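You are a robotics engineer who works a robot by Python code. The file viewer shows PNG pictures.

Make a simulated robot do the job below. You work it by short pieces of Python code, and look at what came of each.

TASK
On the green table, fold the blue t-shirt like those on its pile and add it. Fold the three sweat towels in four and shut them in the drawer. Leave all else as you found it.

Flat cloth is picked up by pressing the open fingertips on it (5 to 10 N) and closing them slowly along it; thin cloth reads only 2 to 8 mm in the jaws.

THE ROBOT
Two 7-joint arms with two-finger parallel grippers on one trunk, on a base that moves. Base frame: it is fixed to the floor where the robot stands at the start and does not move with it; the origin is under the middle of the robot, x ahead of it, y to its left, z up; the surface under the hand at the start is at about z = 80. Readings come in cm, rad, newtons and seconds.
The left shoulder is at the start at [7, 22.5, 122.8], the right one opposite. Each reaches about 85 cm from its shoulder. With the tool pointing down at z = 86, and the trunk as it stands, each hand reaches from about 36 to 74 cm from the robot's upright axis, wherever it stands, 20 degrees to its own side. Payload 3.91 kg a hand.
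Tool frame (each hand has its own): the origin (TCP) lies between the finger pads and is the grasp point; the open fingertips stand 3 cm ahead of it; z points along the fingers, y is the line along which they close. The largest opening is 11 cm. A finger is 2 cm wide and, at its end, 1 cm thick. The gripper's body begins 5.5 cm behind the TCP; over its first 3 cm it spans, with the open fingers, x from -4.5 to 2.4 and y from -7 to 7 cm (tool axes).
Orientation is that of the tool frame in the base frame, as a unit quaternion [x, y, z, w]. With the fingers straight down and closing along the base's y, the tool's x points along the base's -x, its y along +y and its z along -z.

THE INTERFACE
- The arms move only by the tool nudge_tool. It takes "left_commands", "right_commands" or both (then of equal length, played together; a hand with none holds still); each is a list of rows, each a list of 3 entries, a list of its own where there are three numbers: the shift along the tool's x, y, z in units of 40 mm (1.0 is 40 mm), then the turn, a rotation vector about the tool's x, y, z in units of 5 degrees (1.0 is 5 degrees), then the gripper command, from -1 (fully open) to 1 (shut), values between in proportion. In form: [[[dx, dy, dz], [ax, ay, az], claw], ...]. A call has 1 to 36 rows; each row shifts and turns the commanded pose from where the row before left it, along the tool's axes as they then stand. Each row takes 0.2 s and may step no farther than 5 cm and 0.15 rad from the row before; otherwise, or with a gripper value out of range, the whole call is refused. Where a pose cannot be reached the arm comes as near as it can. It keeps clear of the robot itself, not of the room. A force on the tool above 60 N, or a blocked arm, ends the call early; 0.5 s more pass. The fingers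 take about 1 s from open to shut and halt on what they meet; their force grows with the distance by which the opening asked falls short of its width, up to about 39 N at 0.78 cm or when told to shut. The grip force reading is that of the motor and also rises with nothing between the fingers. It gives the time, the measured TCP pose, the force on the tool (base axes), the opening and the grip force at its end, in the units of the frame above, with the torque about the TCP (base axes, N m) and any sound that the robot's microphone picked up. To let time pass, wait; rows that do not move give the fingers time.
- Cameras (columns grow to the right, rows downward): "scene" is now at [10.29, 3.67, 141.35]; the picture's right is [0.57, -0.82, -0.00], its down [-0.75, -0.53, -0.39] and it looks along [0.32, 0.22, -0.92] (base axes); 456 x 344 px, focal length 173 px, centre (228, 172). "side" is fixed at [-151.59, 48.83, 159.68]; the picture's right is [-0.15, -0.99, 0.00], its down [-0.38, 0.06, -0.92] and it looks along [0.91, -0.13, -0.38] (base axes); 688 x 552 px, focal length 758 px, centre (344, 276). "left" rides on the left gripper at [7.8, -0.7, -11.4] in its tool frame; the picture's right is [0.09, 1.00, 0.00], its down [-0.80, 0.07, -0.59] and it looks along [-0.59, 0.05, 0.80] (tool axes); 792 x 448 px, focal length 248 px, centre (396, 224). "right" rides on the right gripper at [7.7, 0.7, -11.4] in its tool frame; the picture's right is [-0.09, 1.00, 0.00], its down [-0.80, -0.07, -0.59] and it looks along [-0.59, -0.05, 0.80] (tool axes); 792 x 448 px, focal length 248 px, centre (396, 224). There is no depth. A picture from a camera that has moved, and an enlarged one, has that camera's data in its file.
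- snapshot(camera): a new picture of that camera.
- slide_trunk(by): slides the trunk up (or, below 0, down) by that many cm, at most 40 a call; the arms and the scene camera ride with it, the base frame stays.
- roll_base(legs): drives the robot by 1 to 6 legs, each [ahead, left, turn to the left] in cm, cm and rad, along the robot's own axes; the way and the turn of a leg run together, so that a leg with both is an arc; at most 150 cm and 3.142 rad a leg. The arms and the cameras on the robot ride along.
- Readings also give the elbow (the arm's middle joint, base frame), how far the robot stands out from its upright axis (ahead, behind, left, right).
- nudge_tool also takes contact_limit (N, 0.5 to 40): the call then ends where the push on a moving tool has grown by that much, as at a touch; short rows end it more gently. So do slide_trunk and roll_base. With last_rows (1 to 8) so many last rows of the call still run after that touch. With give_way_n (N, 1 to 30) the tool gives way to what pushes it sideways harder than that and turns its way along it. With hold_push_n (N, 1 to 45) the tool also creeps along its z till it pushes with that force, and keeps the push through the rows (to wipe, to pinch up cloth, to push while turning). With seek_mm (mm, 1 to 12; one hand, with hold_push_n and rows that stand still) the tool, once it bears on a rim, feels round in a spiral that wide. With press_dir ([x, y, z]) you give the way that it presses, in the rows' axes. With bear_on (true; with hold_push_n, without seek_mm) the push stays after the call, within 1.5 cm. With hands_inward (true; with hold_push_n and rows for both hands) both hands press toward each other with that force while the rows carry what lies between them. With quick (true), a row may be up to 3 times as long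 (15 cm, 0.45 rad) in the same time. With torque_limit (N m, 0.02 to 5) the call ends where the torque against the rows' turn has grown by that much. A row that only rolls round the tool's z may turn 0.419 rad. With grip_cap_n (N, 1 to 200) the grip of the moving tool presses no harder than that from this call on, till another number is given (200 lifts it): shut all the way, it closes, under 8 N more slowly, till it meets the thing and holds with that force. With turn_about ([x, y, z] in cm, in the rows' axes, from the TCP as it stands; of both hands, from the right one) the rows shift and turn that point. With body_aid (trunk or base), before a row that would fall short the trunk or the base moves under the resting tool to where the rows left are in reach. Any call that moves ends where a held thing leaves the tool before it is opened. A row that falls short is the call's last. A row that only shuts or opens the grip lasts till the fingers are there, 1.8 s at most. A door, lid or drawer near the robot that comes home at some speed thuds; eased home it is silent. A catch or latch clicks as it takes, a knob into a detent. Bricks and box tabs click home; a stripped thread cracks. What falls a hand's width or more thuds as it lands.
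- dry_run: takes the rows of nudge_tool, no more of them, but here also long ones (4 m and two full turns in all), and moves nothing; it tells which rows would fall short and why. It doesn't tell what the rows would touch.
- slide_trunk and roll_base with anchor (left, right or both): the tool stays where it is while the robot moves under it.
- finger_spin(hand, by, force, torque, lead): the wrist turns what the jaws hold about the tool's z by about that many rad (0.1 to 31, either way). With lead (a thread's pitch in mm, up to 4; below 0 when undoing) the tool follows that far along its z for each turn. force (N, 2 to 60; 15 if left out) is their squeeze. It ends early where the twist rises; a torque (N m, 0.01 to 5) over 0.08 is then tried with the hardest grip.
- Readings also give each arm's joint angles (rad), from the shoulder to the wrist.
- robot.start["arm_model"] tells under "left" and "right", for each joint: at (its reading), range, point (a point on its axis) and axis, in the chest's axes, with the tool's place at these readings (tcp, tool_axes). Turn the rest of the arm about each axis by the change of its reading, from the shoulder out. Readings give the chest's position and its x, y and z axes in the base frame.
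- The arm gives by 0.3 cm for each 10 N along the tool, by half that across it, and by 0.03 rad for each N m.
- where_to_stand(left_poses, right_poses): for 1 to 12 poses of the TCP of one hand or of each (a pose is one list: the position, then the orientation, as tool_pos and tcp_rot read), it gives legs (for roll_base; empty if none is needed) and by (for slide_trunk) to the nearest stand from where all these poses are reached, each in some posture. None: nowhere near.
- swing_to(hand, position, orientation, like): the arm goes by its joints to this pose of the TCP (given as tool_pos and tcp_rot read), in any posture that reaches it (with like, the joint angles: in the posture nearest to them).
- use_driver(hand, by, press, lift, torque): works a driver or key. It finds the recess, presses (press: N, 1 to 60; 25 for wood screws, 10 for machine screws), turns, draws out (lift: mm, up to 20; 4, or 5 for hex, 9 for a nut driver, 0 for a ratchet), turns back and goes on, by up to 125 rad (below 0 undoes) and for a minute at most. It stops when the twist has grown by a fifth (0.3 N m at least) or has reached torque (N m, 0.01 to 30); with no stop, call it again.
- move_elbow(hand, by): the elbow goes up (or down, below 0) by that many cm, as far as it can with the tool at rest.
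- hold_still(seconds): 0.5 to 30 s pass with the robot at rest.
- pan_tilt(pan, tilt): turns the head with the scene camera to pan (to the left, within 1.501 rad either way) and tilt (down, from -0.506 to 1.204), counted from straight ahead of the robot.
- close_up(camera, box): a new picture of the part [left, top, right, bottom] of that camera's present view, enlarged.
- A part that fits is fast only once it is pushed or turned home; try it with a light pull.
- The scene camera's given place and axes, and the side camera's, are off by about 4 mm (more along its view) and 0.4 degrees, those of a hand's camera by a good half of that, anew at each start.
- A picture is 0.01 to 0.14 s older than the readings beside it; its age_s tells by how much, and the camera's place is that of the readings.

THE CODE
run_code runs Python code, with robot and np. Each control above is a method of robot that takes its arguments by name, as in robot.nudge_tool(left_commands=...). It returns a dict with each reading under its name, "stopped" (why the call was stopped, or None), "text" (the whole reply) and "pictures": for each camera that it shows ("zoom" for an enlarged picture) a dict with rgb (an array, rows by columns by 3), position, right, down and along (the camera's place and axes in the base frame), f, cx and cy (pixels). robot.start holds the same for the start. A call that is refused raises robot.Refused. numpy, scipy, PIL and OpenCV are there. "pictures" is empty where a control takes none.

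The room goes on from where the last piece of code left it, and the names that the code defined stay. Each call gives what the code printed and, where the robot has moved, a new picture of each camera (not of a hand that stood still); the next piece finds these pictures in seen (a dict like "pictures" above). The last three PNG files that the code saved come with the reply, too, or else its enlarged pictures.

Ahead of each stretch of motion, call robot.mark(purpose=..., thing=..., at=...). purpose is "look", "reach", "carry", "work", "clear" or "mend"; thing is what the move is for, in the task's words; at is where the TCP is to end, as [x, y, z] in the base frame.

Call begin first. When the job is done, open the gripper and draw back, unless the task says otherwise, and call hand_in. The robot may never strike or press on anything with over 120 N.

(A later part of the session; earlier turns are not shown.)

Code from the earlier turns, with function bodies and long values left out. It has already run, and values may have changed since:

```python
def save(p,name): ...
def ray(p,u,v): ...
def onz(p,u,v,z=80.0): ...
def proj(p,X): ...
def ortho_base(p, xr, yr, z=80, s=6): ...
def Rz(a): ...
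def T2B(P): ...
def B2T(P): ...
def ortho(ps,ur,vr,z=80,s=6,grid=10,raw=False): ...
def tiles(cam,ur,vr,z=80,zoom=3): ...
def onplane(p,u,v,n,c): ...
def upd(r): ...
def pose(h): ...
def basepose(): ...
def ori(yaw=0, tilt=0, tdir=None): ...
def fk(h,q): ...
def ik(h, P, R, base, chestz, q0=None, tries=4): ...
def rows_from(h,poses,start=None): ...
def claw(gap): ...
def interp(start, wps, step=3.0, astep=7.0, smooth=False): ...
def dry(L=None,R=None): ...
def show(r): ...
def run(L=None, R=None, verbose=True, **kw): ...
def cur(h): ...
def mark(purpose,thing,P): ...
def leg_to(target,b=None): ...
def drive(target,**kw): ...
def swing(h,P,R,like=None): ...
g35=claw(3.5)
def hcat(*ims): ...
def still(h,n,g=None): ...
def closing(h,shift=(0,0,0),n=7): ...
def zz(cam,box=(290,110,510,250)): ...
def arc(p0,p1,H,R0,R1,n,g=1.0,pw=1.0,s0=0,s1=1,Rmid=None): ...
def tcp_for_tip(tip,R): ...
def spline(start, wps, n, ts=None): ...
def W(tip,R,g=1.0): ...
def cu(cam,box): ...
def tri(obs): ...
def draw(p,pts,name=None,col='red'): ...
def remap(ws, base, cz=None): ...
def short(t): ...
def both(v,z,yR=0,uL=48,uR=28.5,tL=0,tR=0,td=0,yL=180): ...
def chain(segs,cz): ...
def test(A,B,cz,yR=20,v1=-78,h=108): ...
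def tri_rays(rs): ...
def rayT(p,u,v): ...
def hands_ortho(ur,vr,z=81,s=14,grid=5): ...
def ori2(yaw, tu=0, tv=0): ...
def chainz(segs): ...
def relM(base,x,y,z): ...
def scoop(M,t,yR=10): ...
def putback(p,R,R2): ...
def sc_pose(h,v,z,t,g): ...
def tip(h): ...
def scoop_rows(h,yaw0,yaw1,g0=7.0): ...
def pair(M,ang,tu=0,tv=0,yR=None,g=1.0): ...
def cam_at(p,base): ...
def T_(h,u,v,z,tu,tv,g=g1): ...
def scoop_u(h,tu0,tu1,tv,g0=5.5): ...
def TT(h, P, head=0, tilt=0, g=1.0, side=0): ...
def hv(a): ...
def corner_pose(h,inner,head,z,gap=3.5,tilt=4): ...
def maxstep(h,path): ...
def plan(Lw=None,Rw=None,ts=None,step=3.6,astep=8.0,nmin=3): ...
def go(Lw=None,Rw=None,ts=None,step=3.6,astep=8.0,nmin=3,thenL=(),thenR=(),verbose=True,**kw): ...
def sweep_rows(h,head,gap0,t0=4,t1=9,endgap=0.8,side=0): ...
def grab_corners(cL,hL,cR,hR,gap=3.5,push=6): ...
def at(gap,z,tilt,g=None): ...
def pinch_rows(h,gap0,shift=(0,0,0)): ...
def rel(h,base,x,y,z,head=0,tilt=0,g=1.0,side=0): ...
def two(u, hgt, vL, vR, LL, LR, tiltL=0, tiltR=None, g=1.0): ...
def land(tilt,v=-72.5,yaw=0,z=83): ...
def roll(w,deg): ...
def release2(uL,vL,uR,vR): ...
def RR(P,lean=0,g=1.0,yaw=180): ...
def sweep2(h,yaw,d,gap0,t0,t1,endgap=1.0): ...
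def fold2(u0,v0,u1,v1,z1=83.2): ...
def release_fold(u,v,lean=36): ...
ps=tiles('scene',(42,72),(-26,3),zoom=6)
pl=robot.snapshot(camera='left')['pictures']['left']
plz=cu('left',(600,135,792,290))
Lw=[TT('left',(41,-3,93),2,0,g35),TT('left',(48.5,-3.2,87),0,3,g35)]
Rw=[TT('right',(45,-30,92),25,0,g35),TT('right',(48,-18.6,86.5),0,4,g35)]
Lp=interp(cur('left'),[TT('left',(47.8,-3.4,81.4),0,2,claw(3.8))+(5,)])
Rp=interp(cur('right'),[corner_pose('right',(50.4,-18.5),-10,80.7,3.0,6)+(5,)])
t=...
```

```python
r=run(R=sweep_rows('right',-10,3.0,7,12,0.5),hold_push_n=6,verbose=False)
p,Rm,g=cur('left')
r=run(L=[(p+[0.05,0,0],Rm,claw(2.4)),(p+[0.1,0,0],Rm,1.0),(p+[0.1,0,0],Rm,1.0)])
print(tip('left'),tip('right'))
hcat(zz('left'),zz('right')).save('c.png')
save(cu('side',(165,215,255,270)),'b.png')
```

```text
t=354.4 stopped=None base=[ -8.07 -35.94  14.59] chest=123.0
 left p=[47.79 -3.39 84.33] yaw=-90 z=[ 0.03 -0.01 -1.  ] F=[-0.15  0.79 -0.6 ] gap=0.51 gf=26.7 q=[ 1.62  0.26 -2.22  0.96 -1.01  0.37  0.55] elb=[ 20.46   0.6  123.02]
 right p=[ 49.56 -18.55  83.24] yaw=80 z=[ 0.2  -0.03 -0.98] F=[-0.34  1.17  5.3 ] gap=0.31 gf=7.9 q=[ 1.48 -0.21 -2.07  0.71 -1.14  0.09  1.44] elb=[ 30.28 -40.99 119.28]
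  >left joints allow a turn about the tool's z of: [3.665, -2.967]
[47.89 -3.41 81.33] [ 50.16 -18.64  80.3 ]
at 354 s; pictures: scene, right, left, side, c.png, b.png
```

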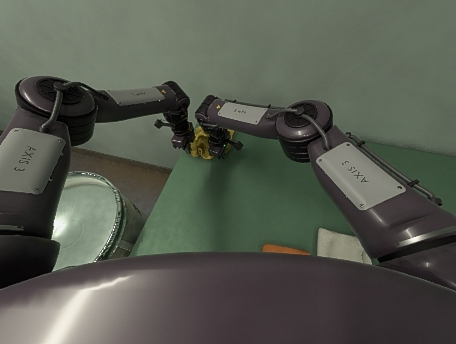

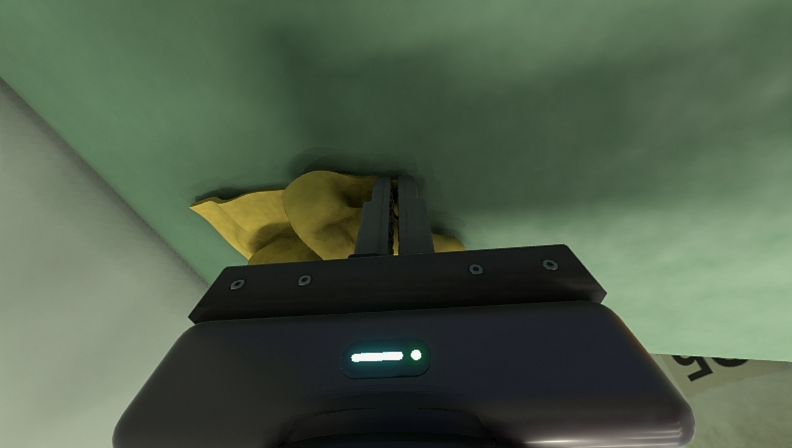

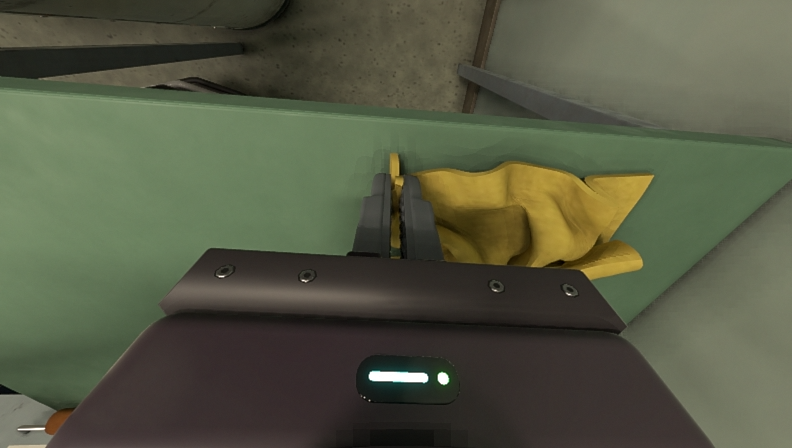

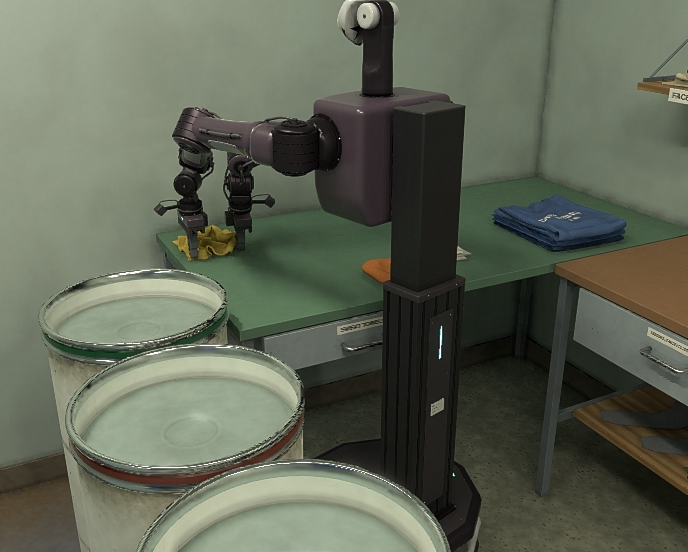

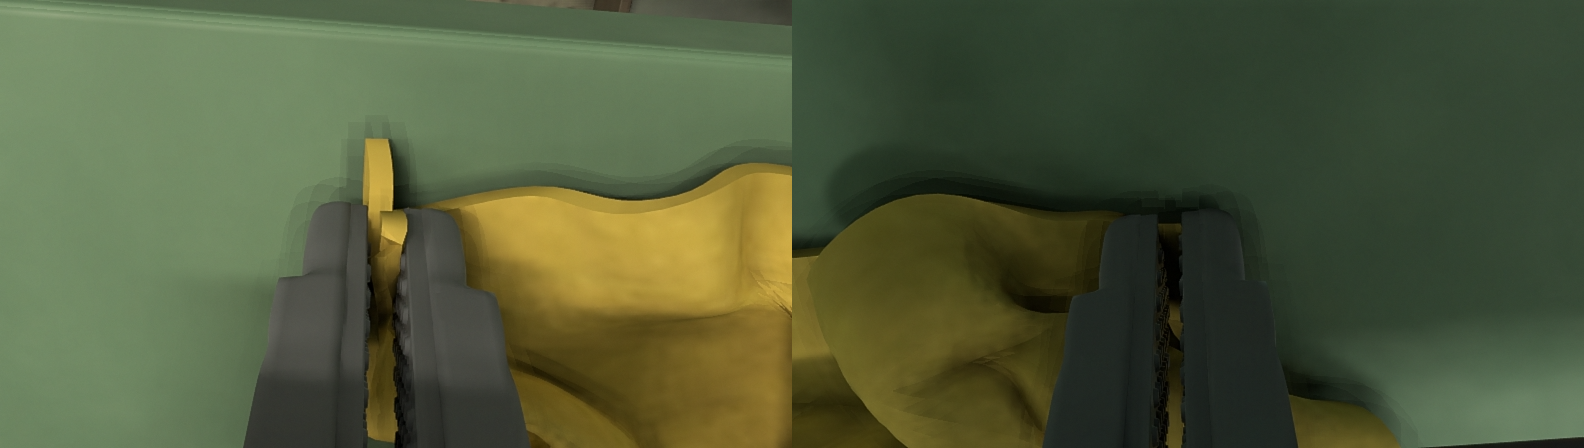

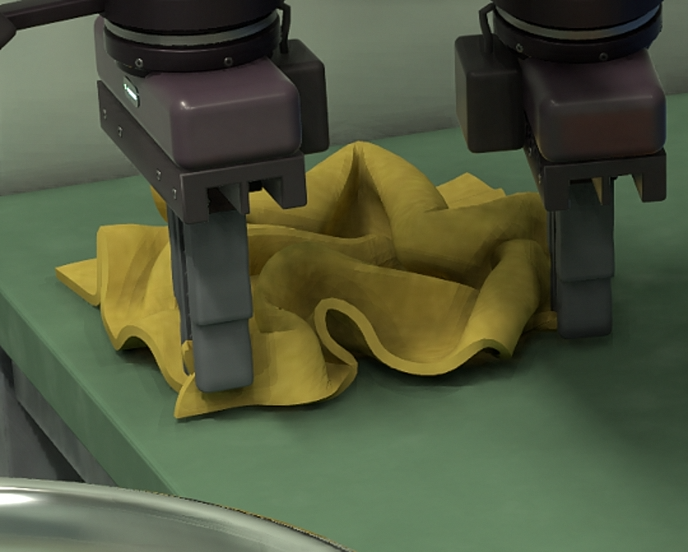

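```python
mark('carry','yellow sweat towel',(43,-6,95))
Lw=[TT('left',(47.5,-3.6,84.5),0,2),TT('left',(43,-5.5,92),4,0)]
Rw=[TT('right',(49.8,-19.6,84),-8,10),TT('right',(45,-26.5,93),2,3)]
r=go(Lw,Rw,step=2.5)
hcat(zz('left'),zz('right')).save('a.png')
save(cu('side',(160,185,300,295)),'b.png')
```

```text
t=356.9 stopped=None base=[ -8.07 -35.94  14.59] chest=123.0
 left p=[42.84 -5.62 94.84] yaw=-86 z=[ 0.  0. -1.] F=[-0.22  1.23  0.7 ] gap=0.52 gf=27.2 q=[ 1.85  0.43 -2.09  1.37 -1.23  0.32  0.74] elb=[ 16.71   5.07 129.76]
 right p=[ 44.95 -26.32  95.96] yaw=92 z=[ 0.05 -0.   -1.  ] F=[-0.91  1.05 -0.1 ] gap=0.29 gf=6.7 q=[ 1.84  0.19 -2.    1.41 -1.24  0.27  1.44] elb=[ 33.82 -52.72 130.4 ]
  >left joints allow a turn about the tool's z of: [4.014, -2.269]
  >right joints allow a turn about the tool's z of: [1.571, -4.712]
at 357 s; pictures: scene, right, left, side, a.png, b.png
```

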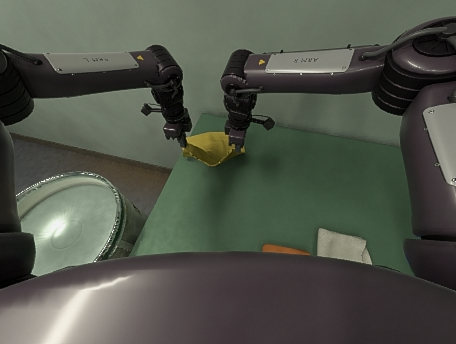

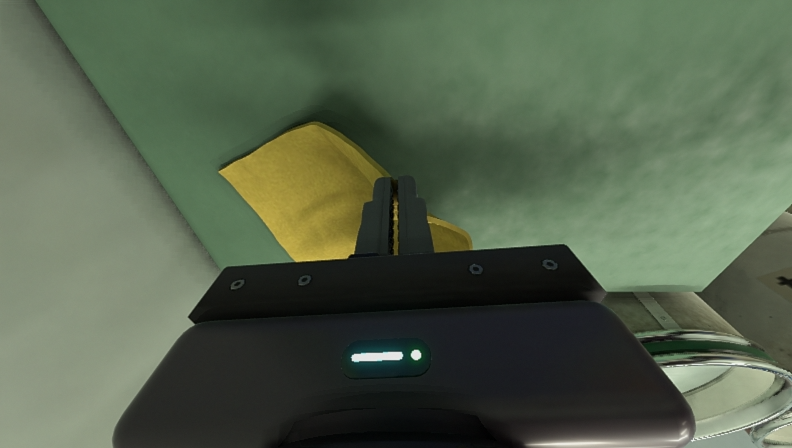

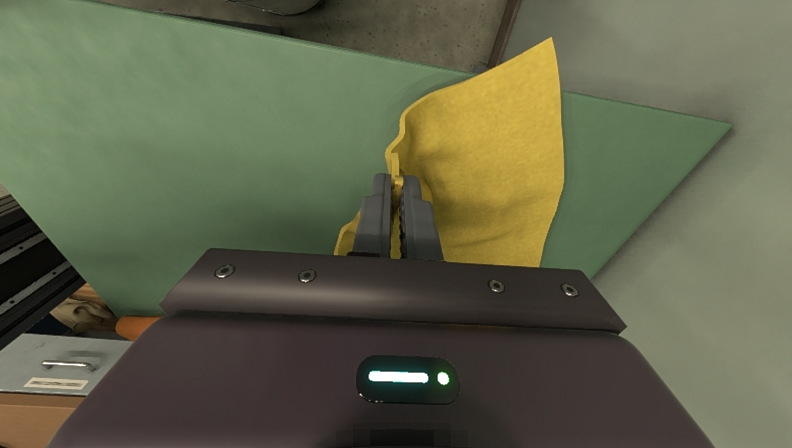

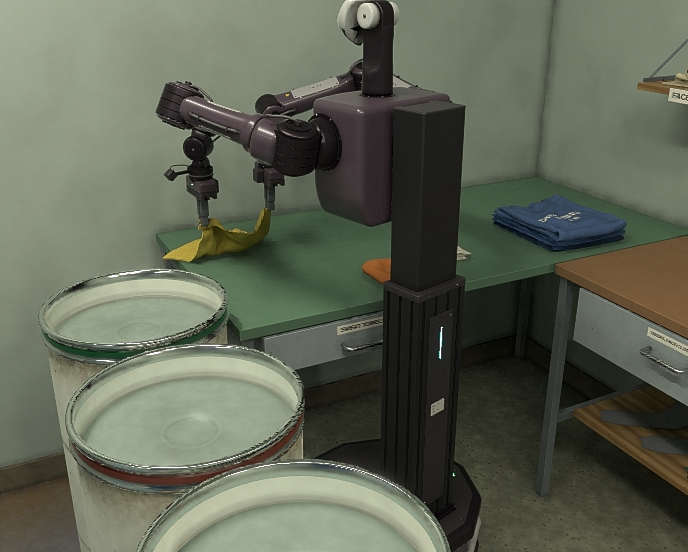

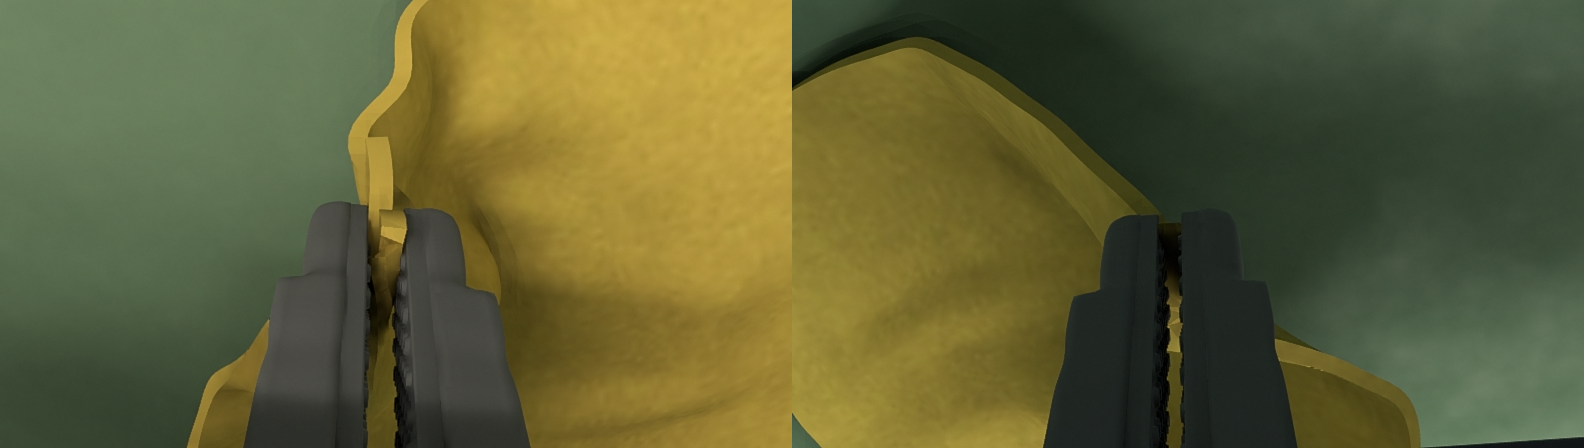

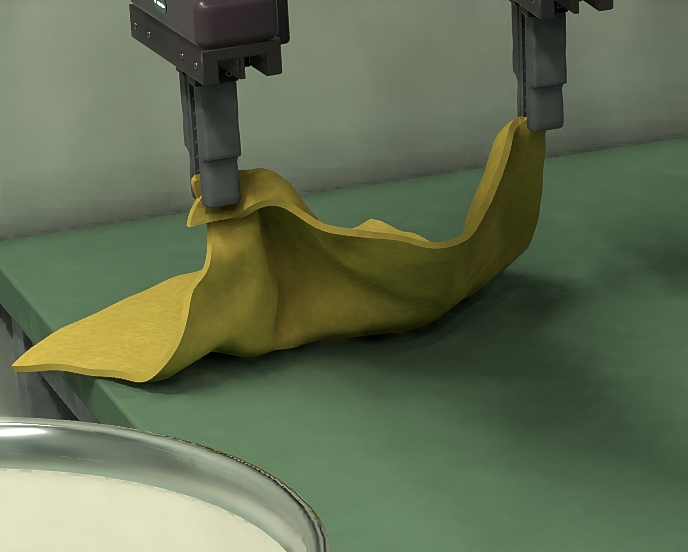

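```python
S3=(-37.5,-34,9)
tgL=TT('left',(-4,-10.2,110.2),0,0); tgR=TT('right',(-4,-35.8,113),0,0)
fL,fR=remap([tgL],S3)[0],remap([tgR],S3)[0]
print(fL[0],fR[0])
mark('carry','yellow sweat towel',fL[0])
Lw=[TT('left',(35,-7,103),5,0),fL]; Rw=[TT('right',(37.5,-31,105.5),4,0),fR]
r=go(Lw,Rw,step=2.6,verbose=False)
print(r['left_finger_gap'],r['right_finger_gap'],r['stopped'],tip('left'),tip('right'))
ps=cu('side',(190,140,370,300)); save(ps,'a.png')
pc=cu('scene',(120,120,320,270)); save(pc,'b.png')
hcat(zz('left',(330,60,480,200)),zz('right',(330,60,480,200))).save('c.png')
```

```text
[ 22.95  -8.99 113.2 ] [ 25.45 -34.47 116.  ]
0.52 0.29 None [ 22.93  -9.14 110.53] [ 25.12 -34.58 113.11]
at 361 s; pictures: scene, right, left, side, a.png, b.png, c.png
```

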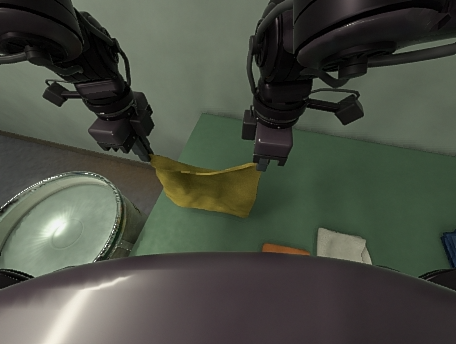

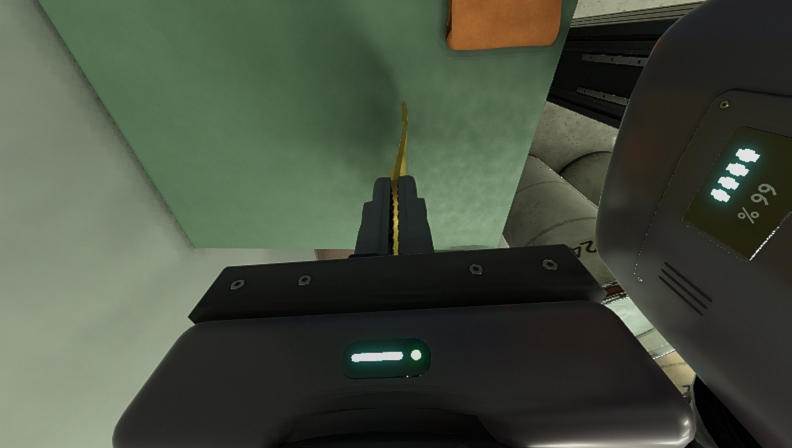

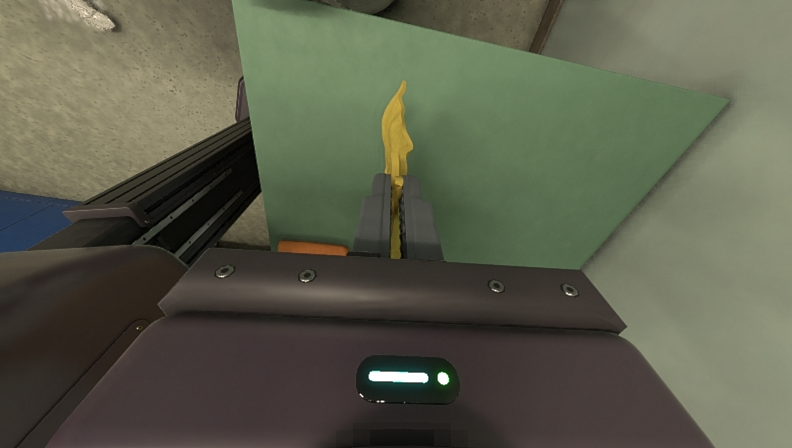

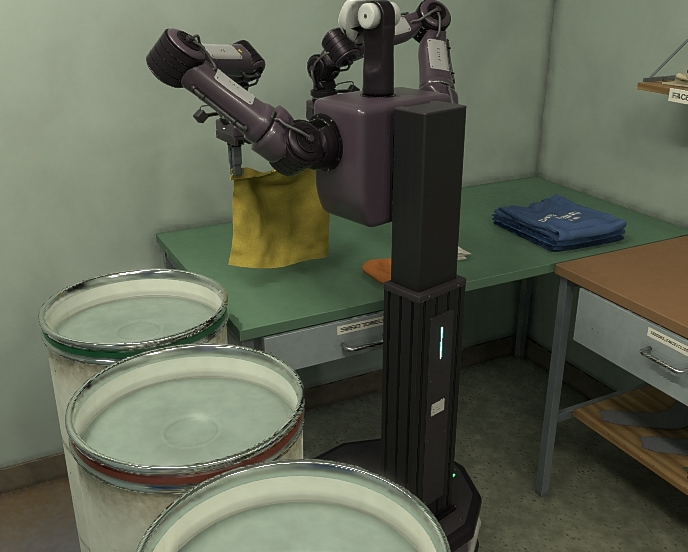

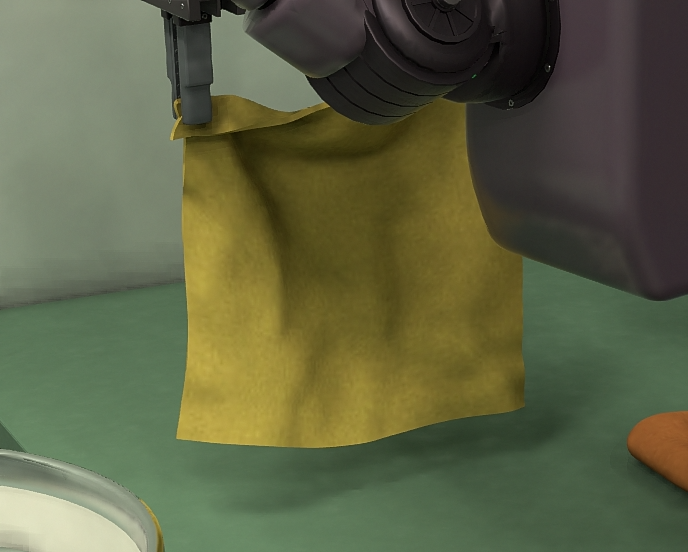

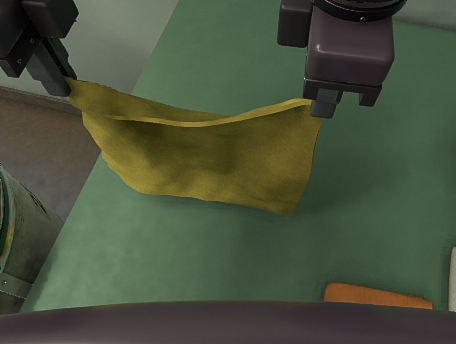

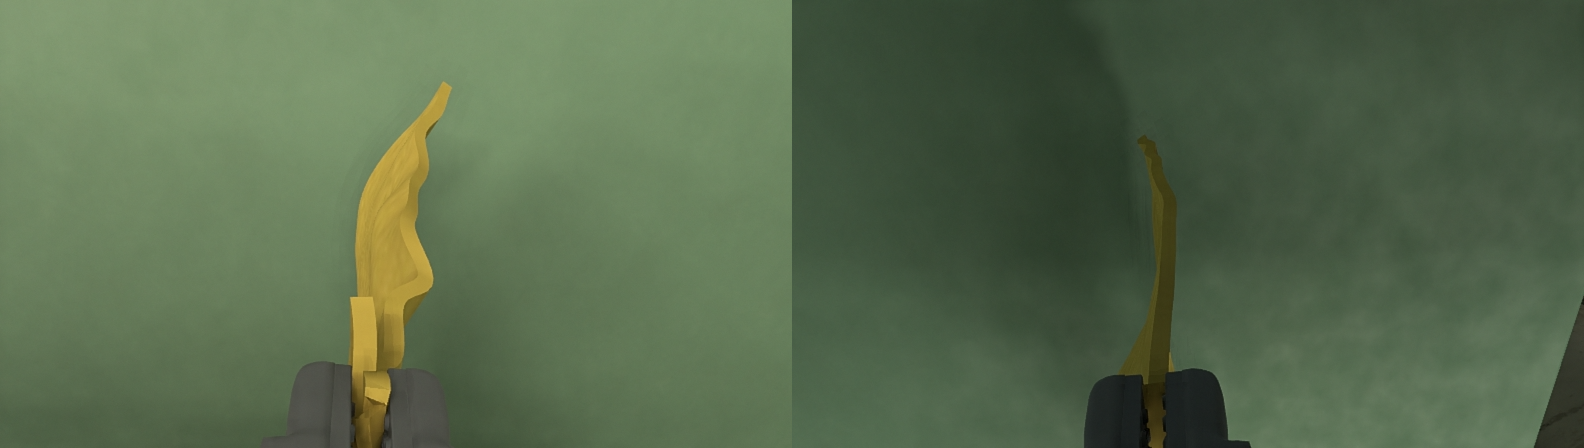

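```python
pl=cu('left',(330,60,480,200)); pr=cu('right',(330,60,480,200))
print('BL',tri([(ps,177,438),(pl,447,85)]))
print('BR',tri([(ps,525,407),(pc,293,212),(pr,1143-792,138)]))
print('tab',tri([(ps,172,139),(pl,362,298)]))
print(tip('left'),tip('right'))
mark('carry','yellow sweat towel',tgL[0])
r=drive(S3)
print(tip('left'),tip('right'))
save(cu('side',(250,150,430,320)),'a.png')
```

```text
BL (array([25.73, -6.57, 84.91]), [0.44, 0.44])
BR (array([ 25.66, -35.16,  82.8 ]), [1.41, 0.57, 0.87])
tab (array([ 22.51,  -7.13, 109.3 ]), [0.15, 0.15])
[ 22.93  -9.14 110.53] [ 25.12 -34.58 113.11]
t=366.8 stopped=None base=[-37.13 -33.97   8.57] chest=122.9
 left p=[ -3.95 -10.36 113.7 ] yaw=-90 z=[-0. -0. -1.] F=[-0.22  0.29  0.5 ] gap=0.52 gf=26.9 q=[ 2.63  0.78 -2.14  2.22 -1.35  0.7   1.15] elb=[-25.17  10.34 142.16]
 right p=[ -4.41 -35.99 116.11] yaw=90 z=[ 0.01 -0.   -1.  ] F=[ 0.26  0.76 -1.  ] gap=0.29 gf=7.2 q=[ 2.54  0.52 -1.82  2.2  -1.25  0.81  1.87] elb=[ -9.59 -65.96 144.97]
[ -3.95 -10.37 110.7 ] [ -4.39 -36.   113.11]
at 367 s; pictures: scene, right, left, side, a.png
```

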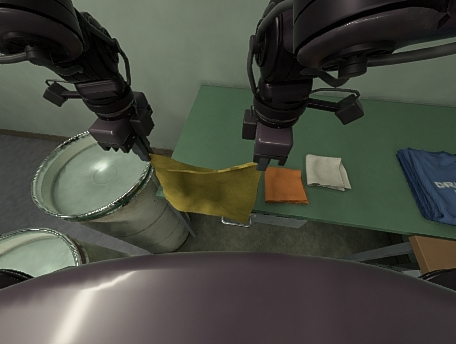

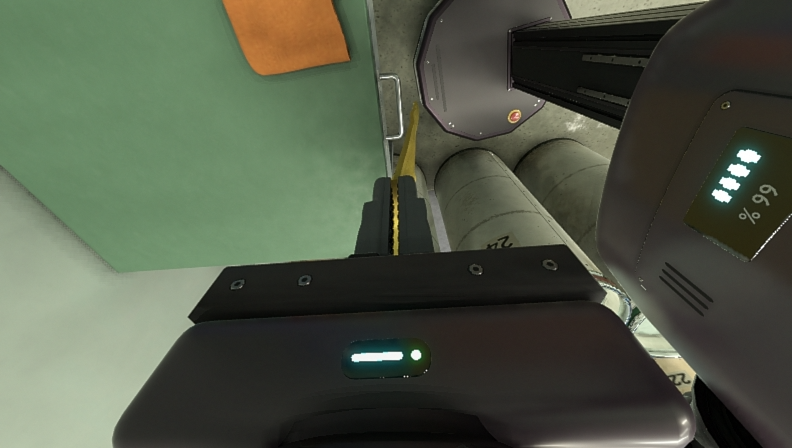

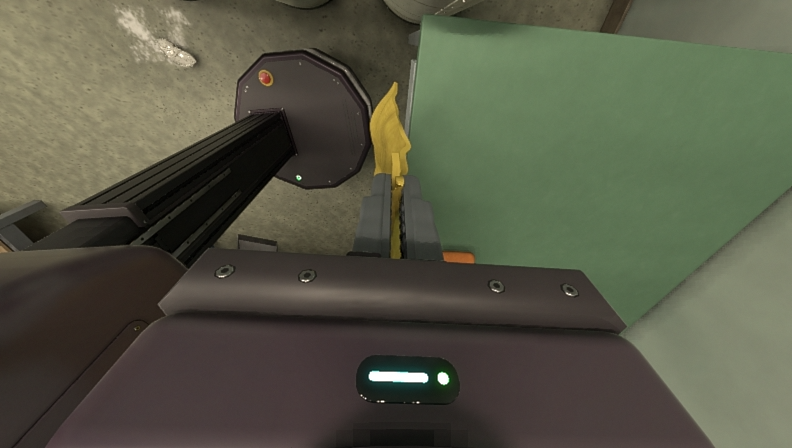

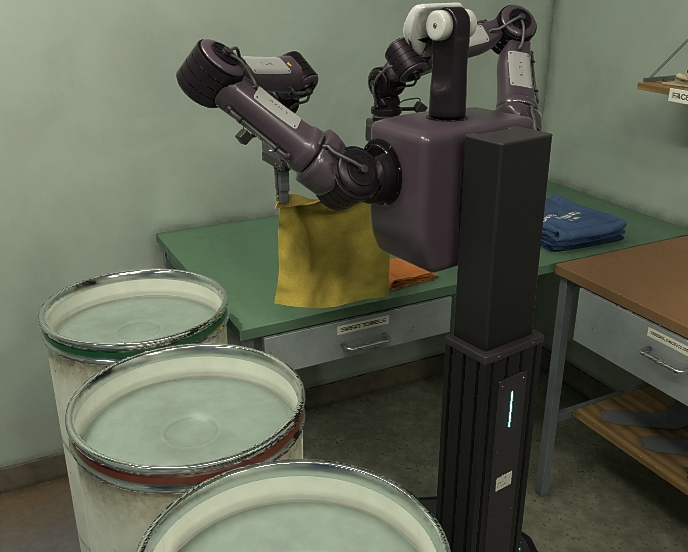

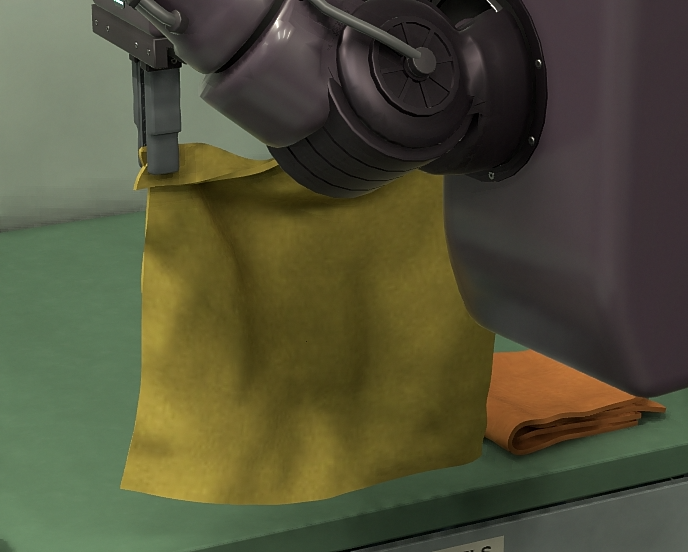

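```python
LL,LR=25.8,29.3
vL,vR=-9.6,-36.5
seq=[two(-5.6,-1.0,-10.0,-36.2,LL,LR),two(-5.0,3.0,vL,vR,LL,LR),two(2,3.6,vL,vR,LL,LR,-2),two(8,5.0,vL,vR,LL,LR,-4),two(13.5,8,vL,vR,LL,LR,-4),two(19,11.5,vL,vR,LL,LR,-3),two(24.5,14.6,vL,vR,LL,LR,0)]
mark('work','yellow sweat towel',seq[-1][0][0])
r=go([s[0] for s in seq],[s[1] for s in seq],step=2.0)
hands_ortho((-4,34),(-46,-2),z=80.4,s=14).save('a.png')
save(cu('side',(230,210,400,330)),'b.png')
```

```text
t=372.8 stopped=None base=[-37.14 -33.97   8.57] chest=122.8
 left p=[24.91 -9.63 94.01] yaw=-90 z=[-0.  0. -1.] F=[ 0.41 -0.67  0.  ] gap=0.52 gf=26.5 q=[ 1.75  0.08 -2.29  0.76 -1.19  0.62  0.58] elb=[ -4.46  -5.47 127.08]
 right p=[ 24.72 -36.54  97.56] yaw=90 z=[-0.01  0.   -1.  ] F=[-0.51  0.07 -0.4 ] gap=0.29 gf=6.9 q=[ 1.91  0.17 -2.24  1.1  -1.16  0.57  1.09] elb=[  1.61 -54.4  131.51]
  >left joints allow a turn about the tool's z of: [3.84, -2.618]
  >right joints allow a turn about the tool's z of: [2.094, -4.363]
at 373 s; pictures: scene, right, left, side, a.png, b.png
```

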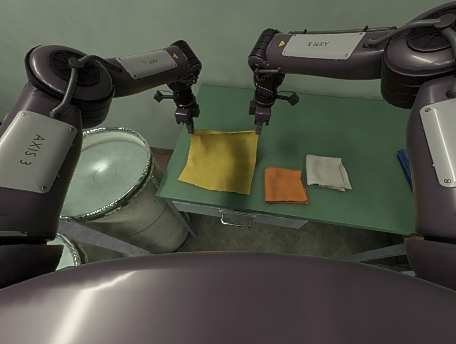

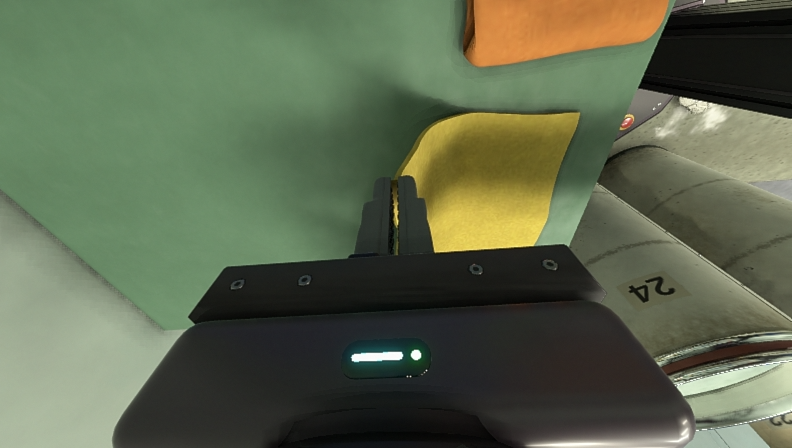

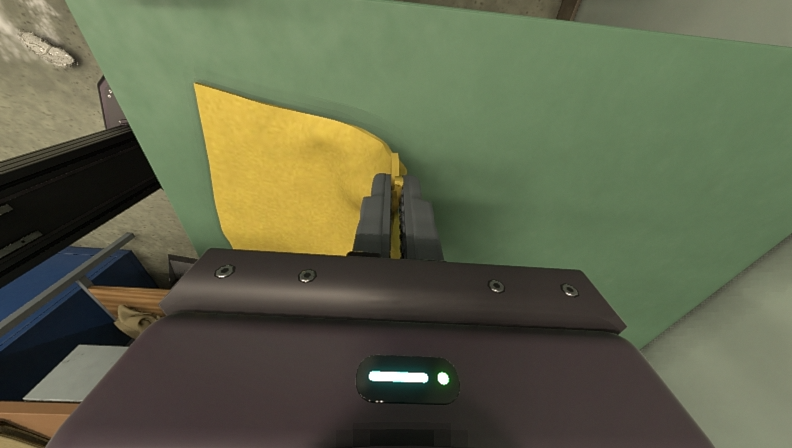

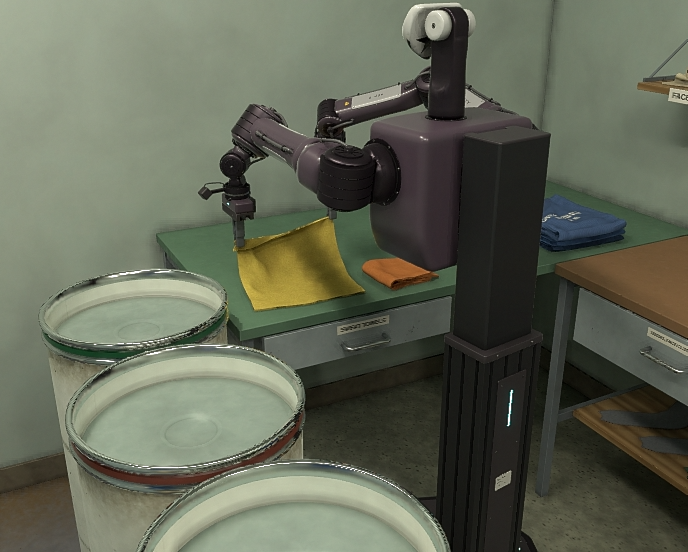

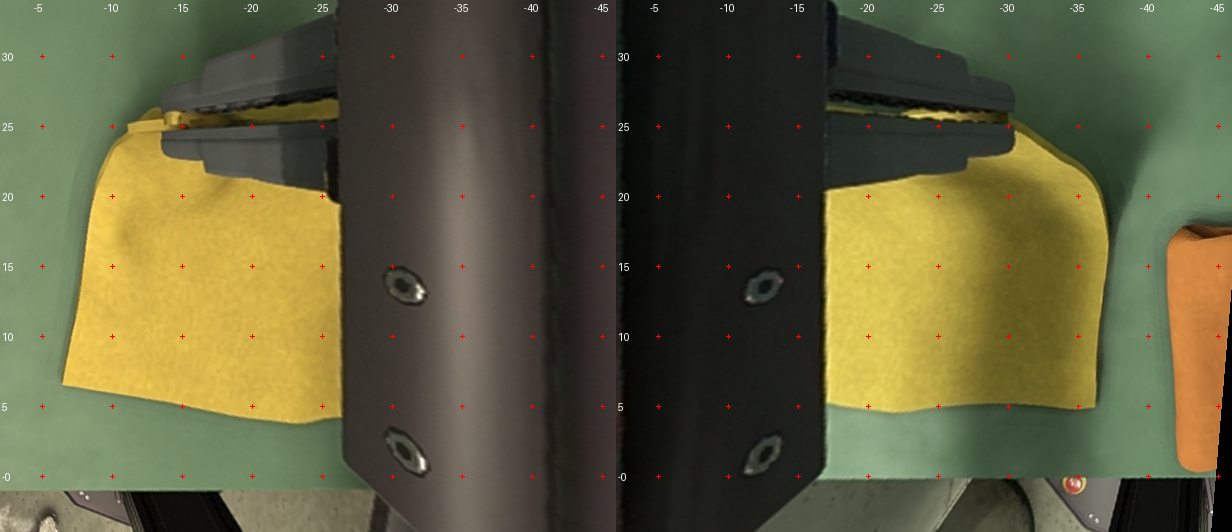

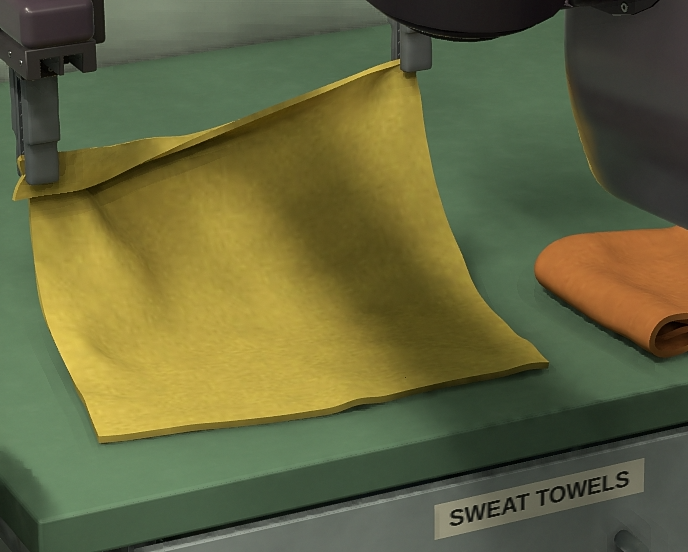

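```python
Lw=[TT('left',(19.8,-9.4,90.4),-1,2),TT('left',(14.6,-9.0,87.8),-3,2),TT('left',(10.6,-8.8,84.8),-4,-4),TT('left',(9.4,-8.7,82.8),-5,-8)]
Rw=[TT('right',(18.8,-36.4,94.0),-1,5),TT('right',(12.1,-36.2,89.8),-3,14),TT('right',(7.2,-36.0,85.0),-4,22),TT('right',(5.6,-36.0,82.4),-4,26)]
mark('work','yellow sweat towel',Lw[-1][0])
r=go(Lw,Rw,step=2.0)
hands_ortho((-4,26),(-46,-2),z=80.8,s=14).save('a.png')
save(cu('side',(230,245,375,330)),'b.png')
hcat(zz('left'),zz('right')).save('c.png')
```

```text
t=376.5 stopped=None base=[-37.14 -33.97   8.57] chest=123.0
 left p=[ 9.64 -8.55 85.81] yaw=-95 z=[-0.13  0.01 -0.99] F=[-0.31  0.32  0.2 ] gap=0.52 gf=26.2 q=[ 1.72  0.47 -2.18  1.46 -1.14  0.28  0.73] elb=[ -8.79   5.26 125.99]
 right p=[  4.57 -35.83  85.14] yaw=86 z=[ 0.44 -0.03 -0.9 ] F=[-0.34  0.86 -0.1 ] gap=0.29 gf=6.9 q=[ 1.75  0.21 -2.24  2.03 -1.11 -0.53  2.01] elb=[  2.82 -55.83 126.88]
  >left joints allow a turn about the tool's z of: [3.84, -2.443]
  >right joints allow a turn about the tool's z of: [1.222, -5.236]
at 377 s; pictures: scene, right, left, side, a.png, b.png, c.png
```

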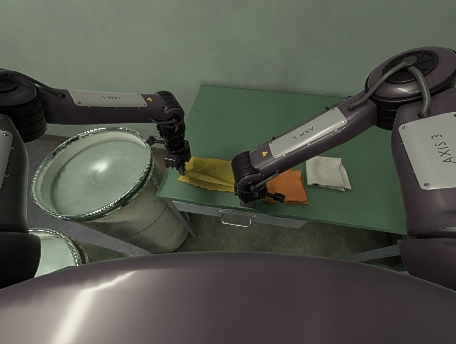

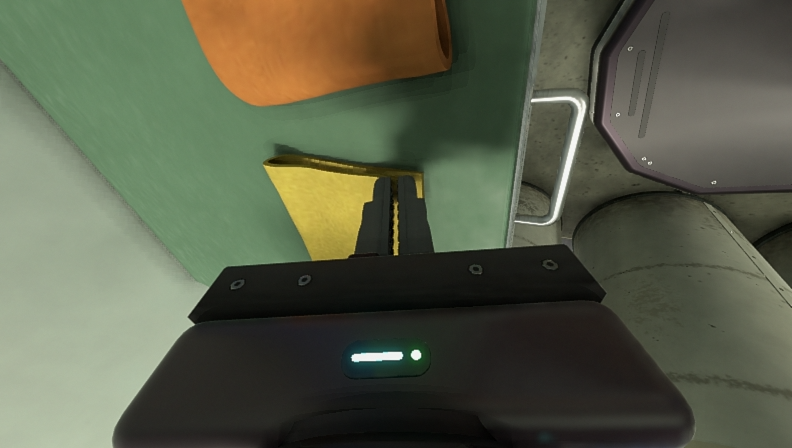

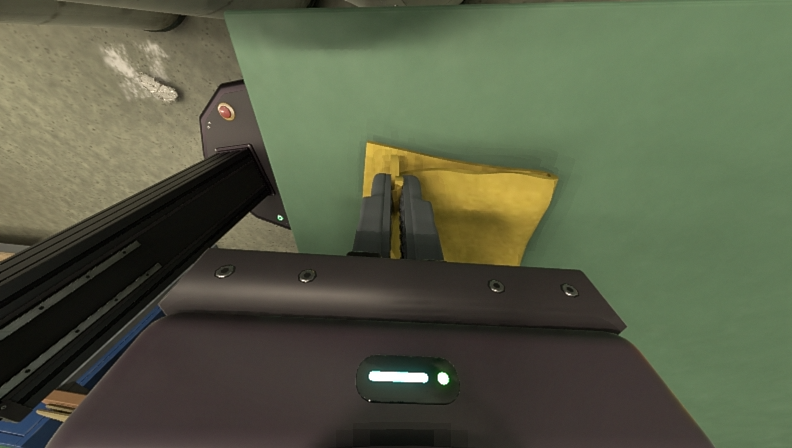

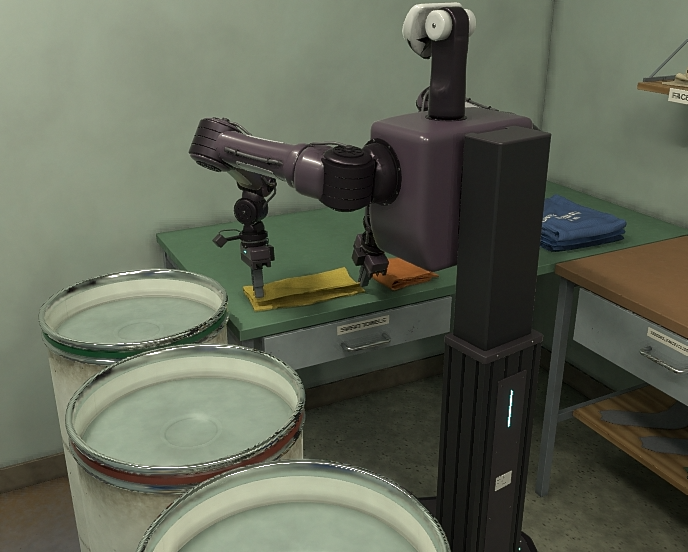

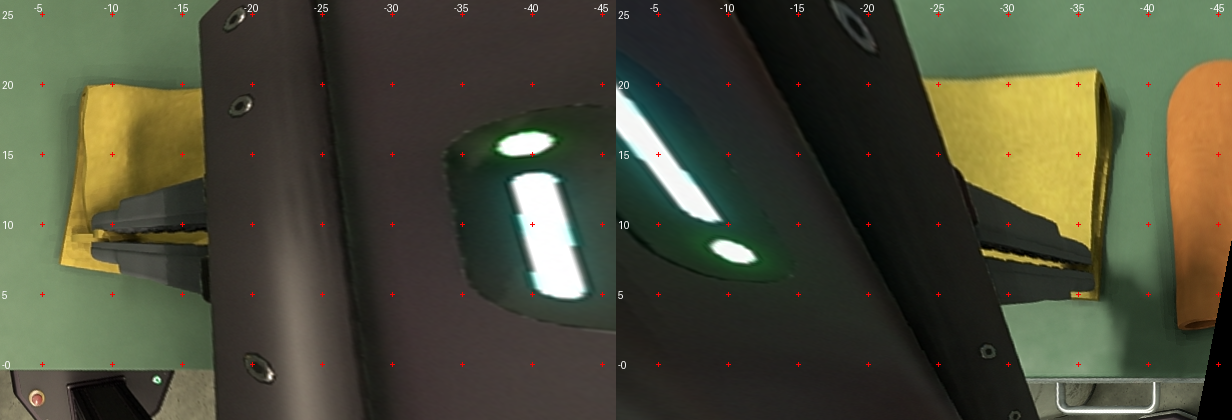

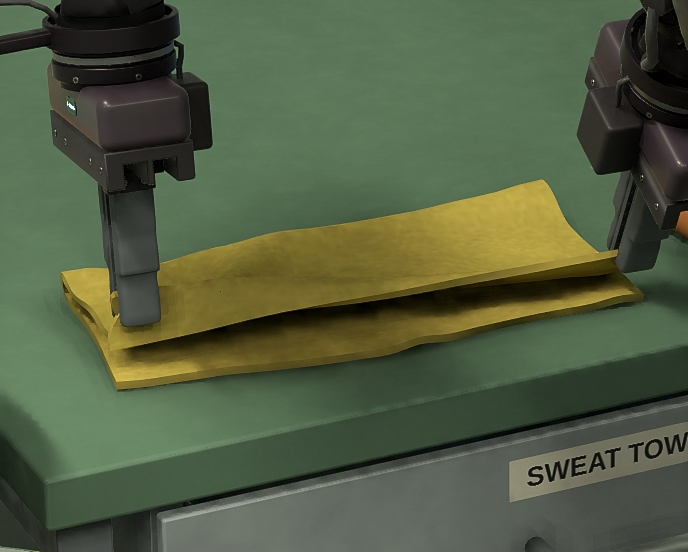

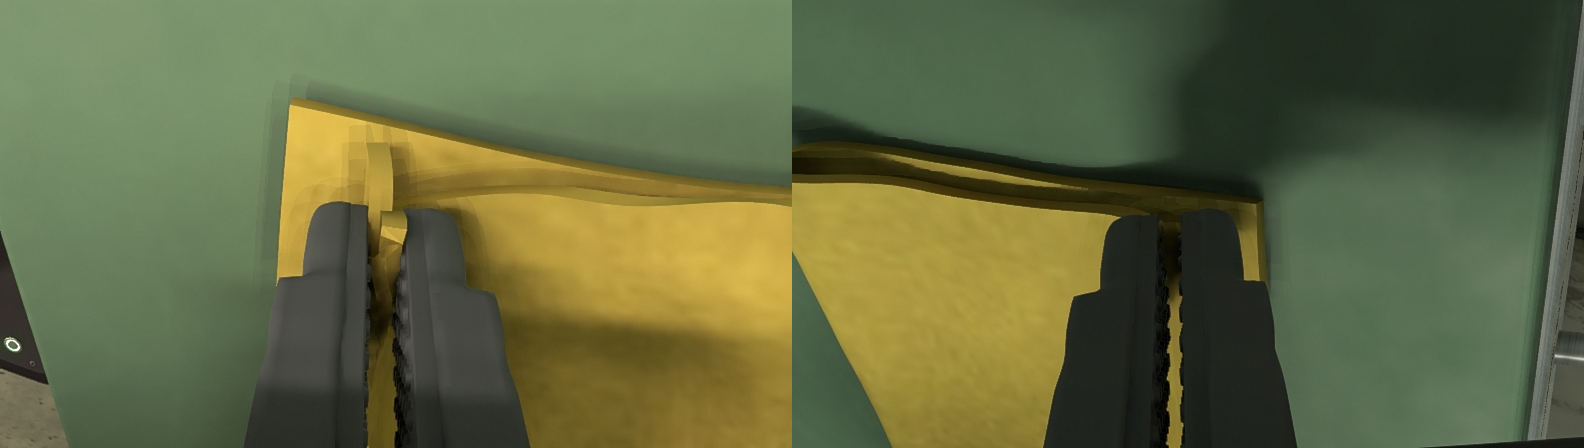

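```python
ps=cu('side',(235,275,285,315)); save(ps,'a.png')
pl=cu('left',(350,110,570,235)); save(pl,'b.png')
pr=cu('right',(240,120,460,245)); save(pr,'c.png')
print(tip('left'),tip('right'))
```

```text
[ 9.24 -8.53 82.84] [  5.9  -35.91  82.45]
at 377 s; pictures: a.png, b.png, c.png
```

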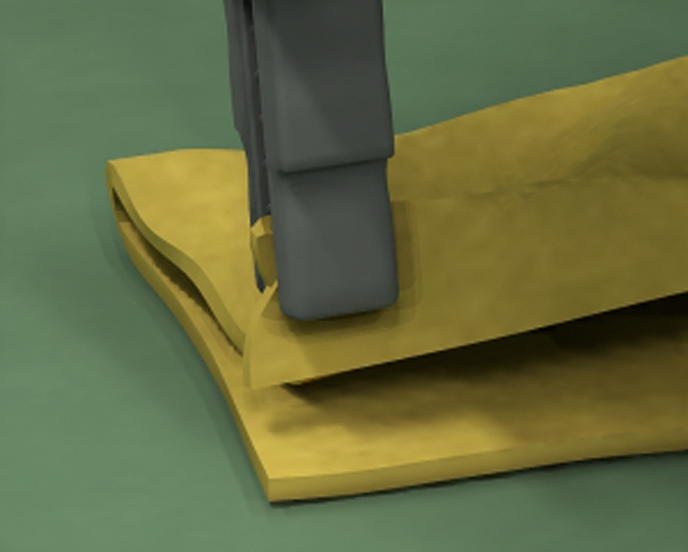

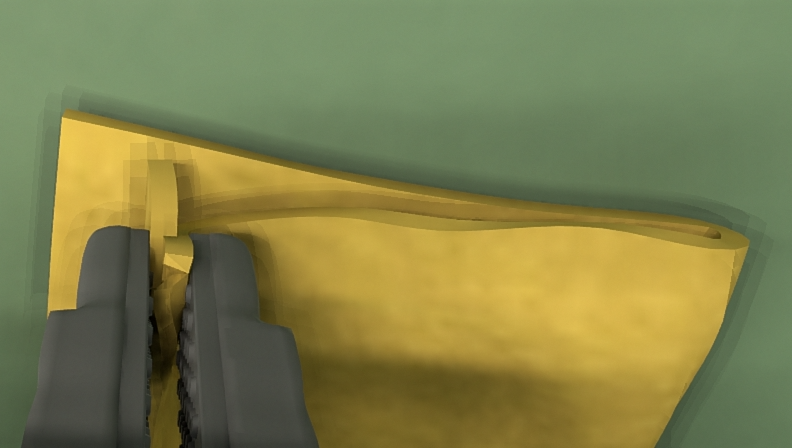

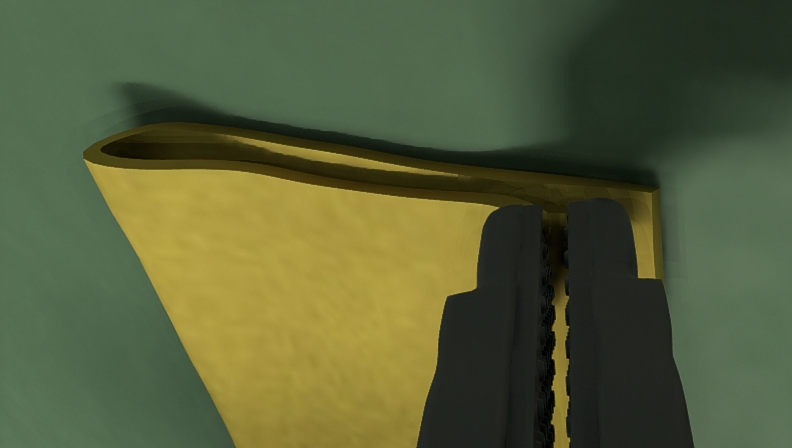

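```python
for n,a,b_ in [('lower corner',(268,480),(62,116)),('fold',(108,178),(748,241)),('tab tip',(250,386),(160,160)),('crest',(258,225),(185,265))]:
    print(n,tri([(ps,)+a,(pl,)+b_]))
print('R fold',B2T(onz(pr,84,156,81.2)),'R corner',B2T(onz(pr,654,191,80.45)))
```

```text
lower corner (array([ 7.08, -6.26, 80.42]), [0.13, 0.13])
fold (array([19.73, -7.86, 81.06]), [0.09, 0.09])
tab tip (array([ 9.09, -6.71, 81.34]), [0.11, 0.11])
crest (array([ 9.89, -7.34, 84.11]), [0.16, 0.16])
R fold [ 20.34 -36.64  81.2 ] R corner [  4.8  -36.22  80.45]
at 377 s; pictures: none, as the robot has not moved
```

```python
Lw=[TT('left',(12.0,-8.7,86.2),-5,-4),TT('left',(15.2,-8.9,88.0),-5,0),TT('left',(12.6,-8.7,85.6),-5,-5),TT('left',(10.9,-8.5,82.9),-5,-10)]
mark('mend','yellow sweat towel',Lw[-1][0])
r=go(Lw,None,step=1.6)
ps=cu('side',(235,275,285,315)); save(ps,'a.png')
pl=cu('left',(330,110,570,245)); save(pl,'b.png')
hands_ortho((-4,26),(-46,-2),z=80.9,s=14).save('c.png')
```

```text
t=379.1 stopped=None base=[-37.14 -33.97   8.57] chest=122.9
 left p=[11.5  -8.63 85.96] yaw=-95 z=[-0.17  0.01 -0.98] F=[-0.32  0.    0.  ] gap=0.52 gf=26.7 q=[ 1.71  0.38 -2.2   1.31 -1.18  0.37  0.69] elb=[ -7.28   2.8  125.69]
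 right p=[  4.59 -35.83  85.14] yaw=86 z=[ 0.44 -0.03 -0.9 ] F=[ 0.13  0.7  -0.3 ] gap=0.29 gf=7.1 q=[ 1.75  0.21 -2.24  2.03 -1.11 -0.53  2.01] elb=[  2.61 -55.66 126.8 ]
  >left joints allow a turn about the tool's z of: [3.84, -2.443]
at 379 s; pictures: scene, left, side, a.png, b.png, c.png
```

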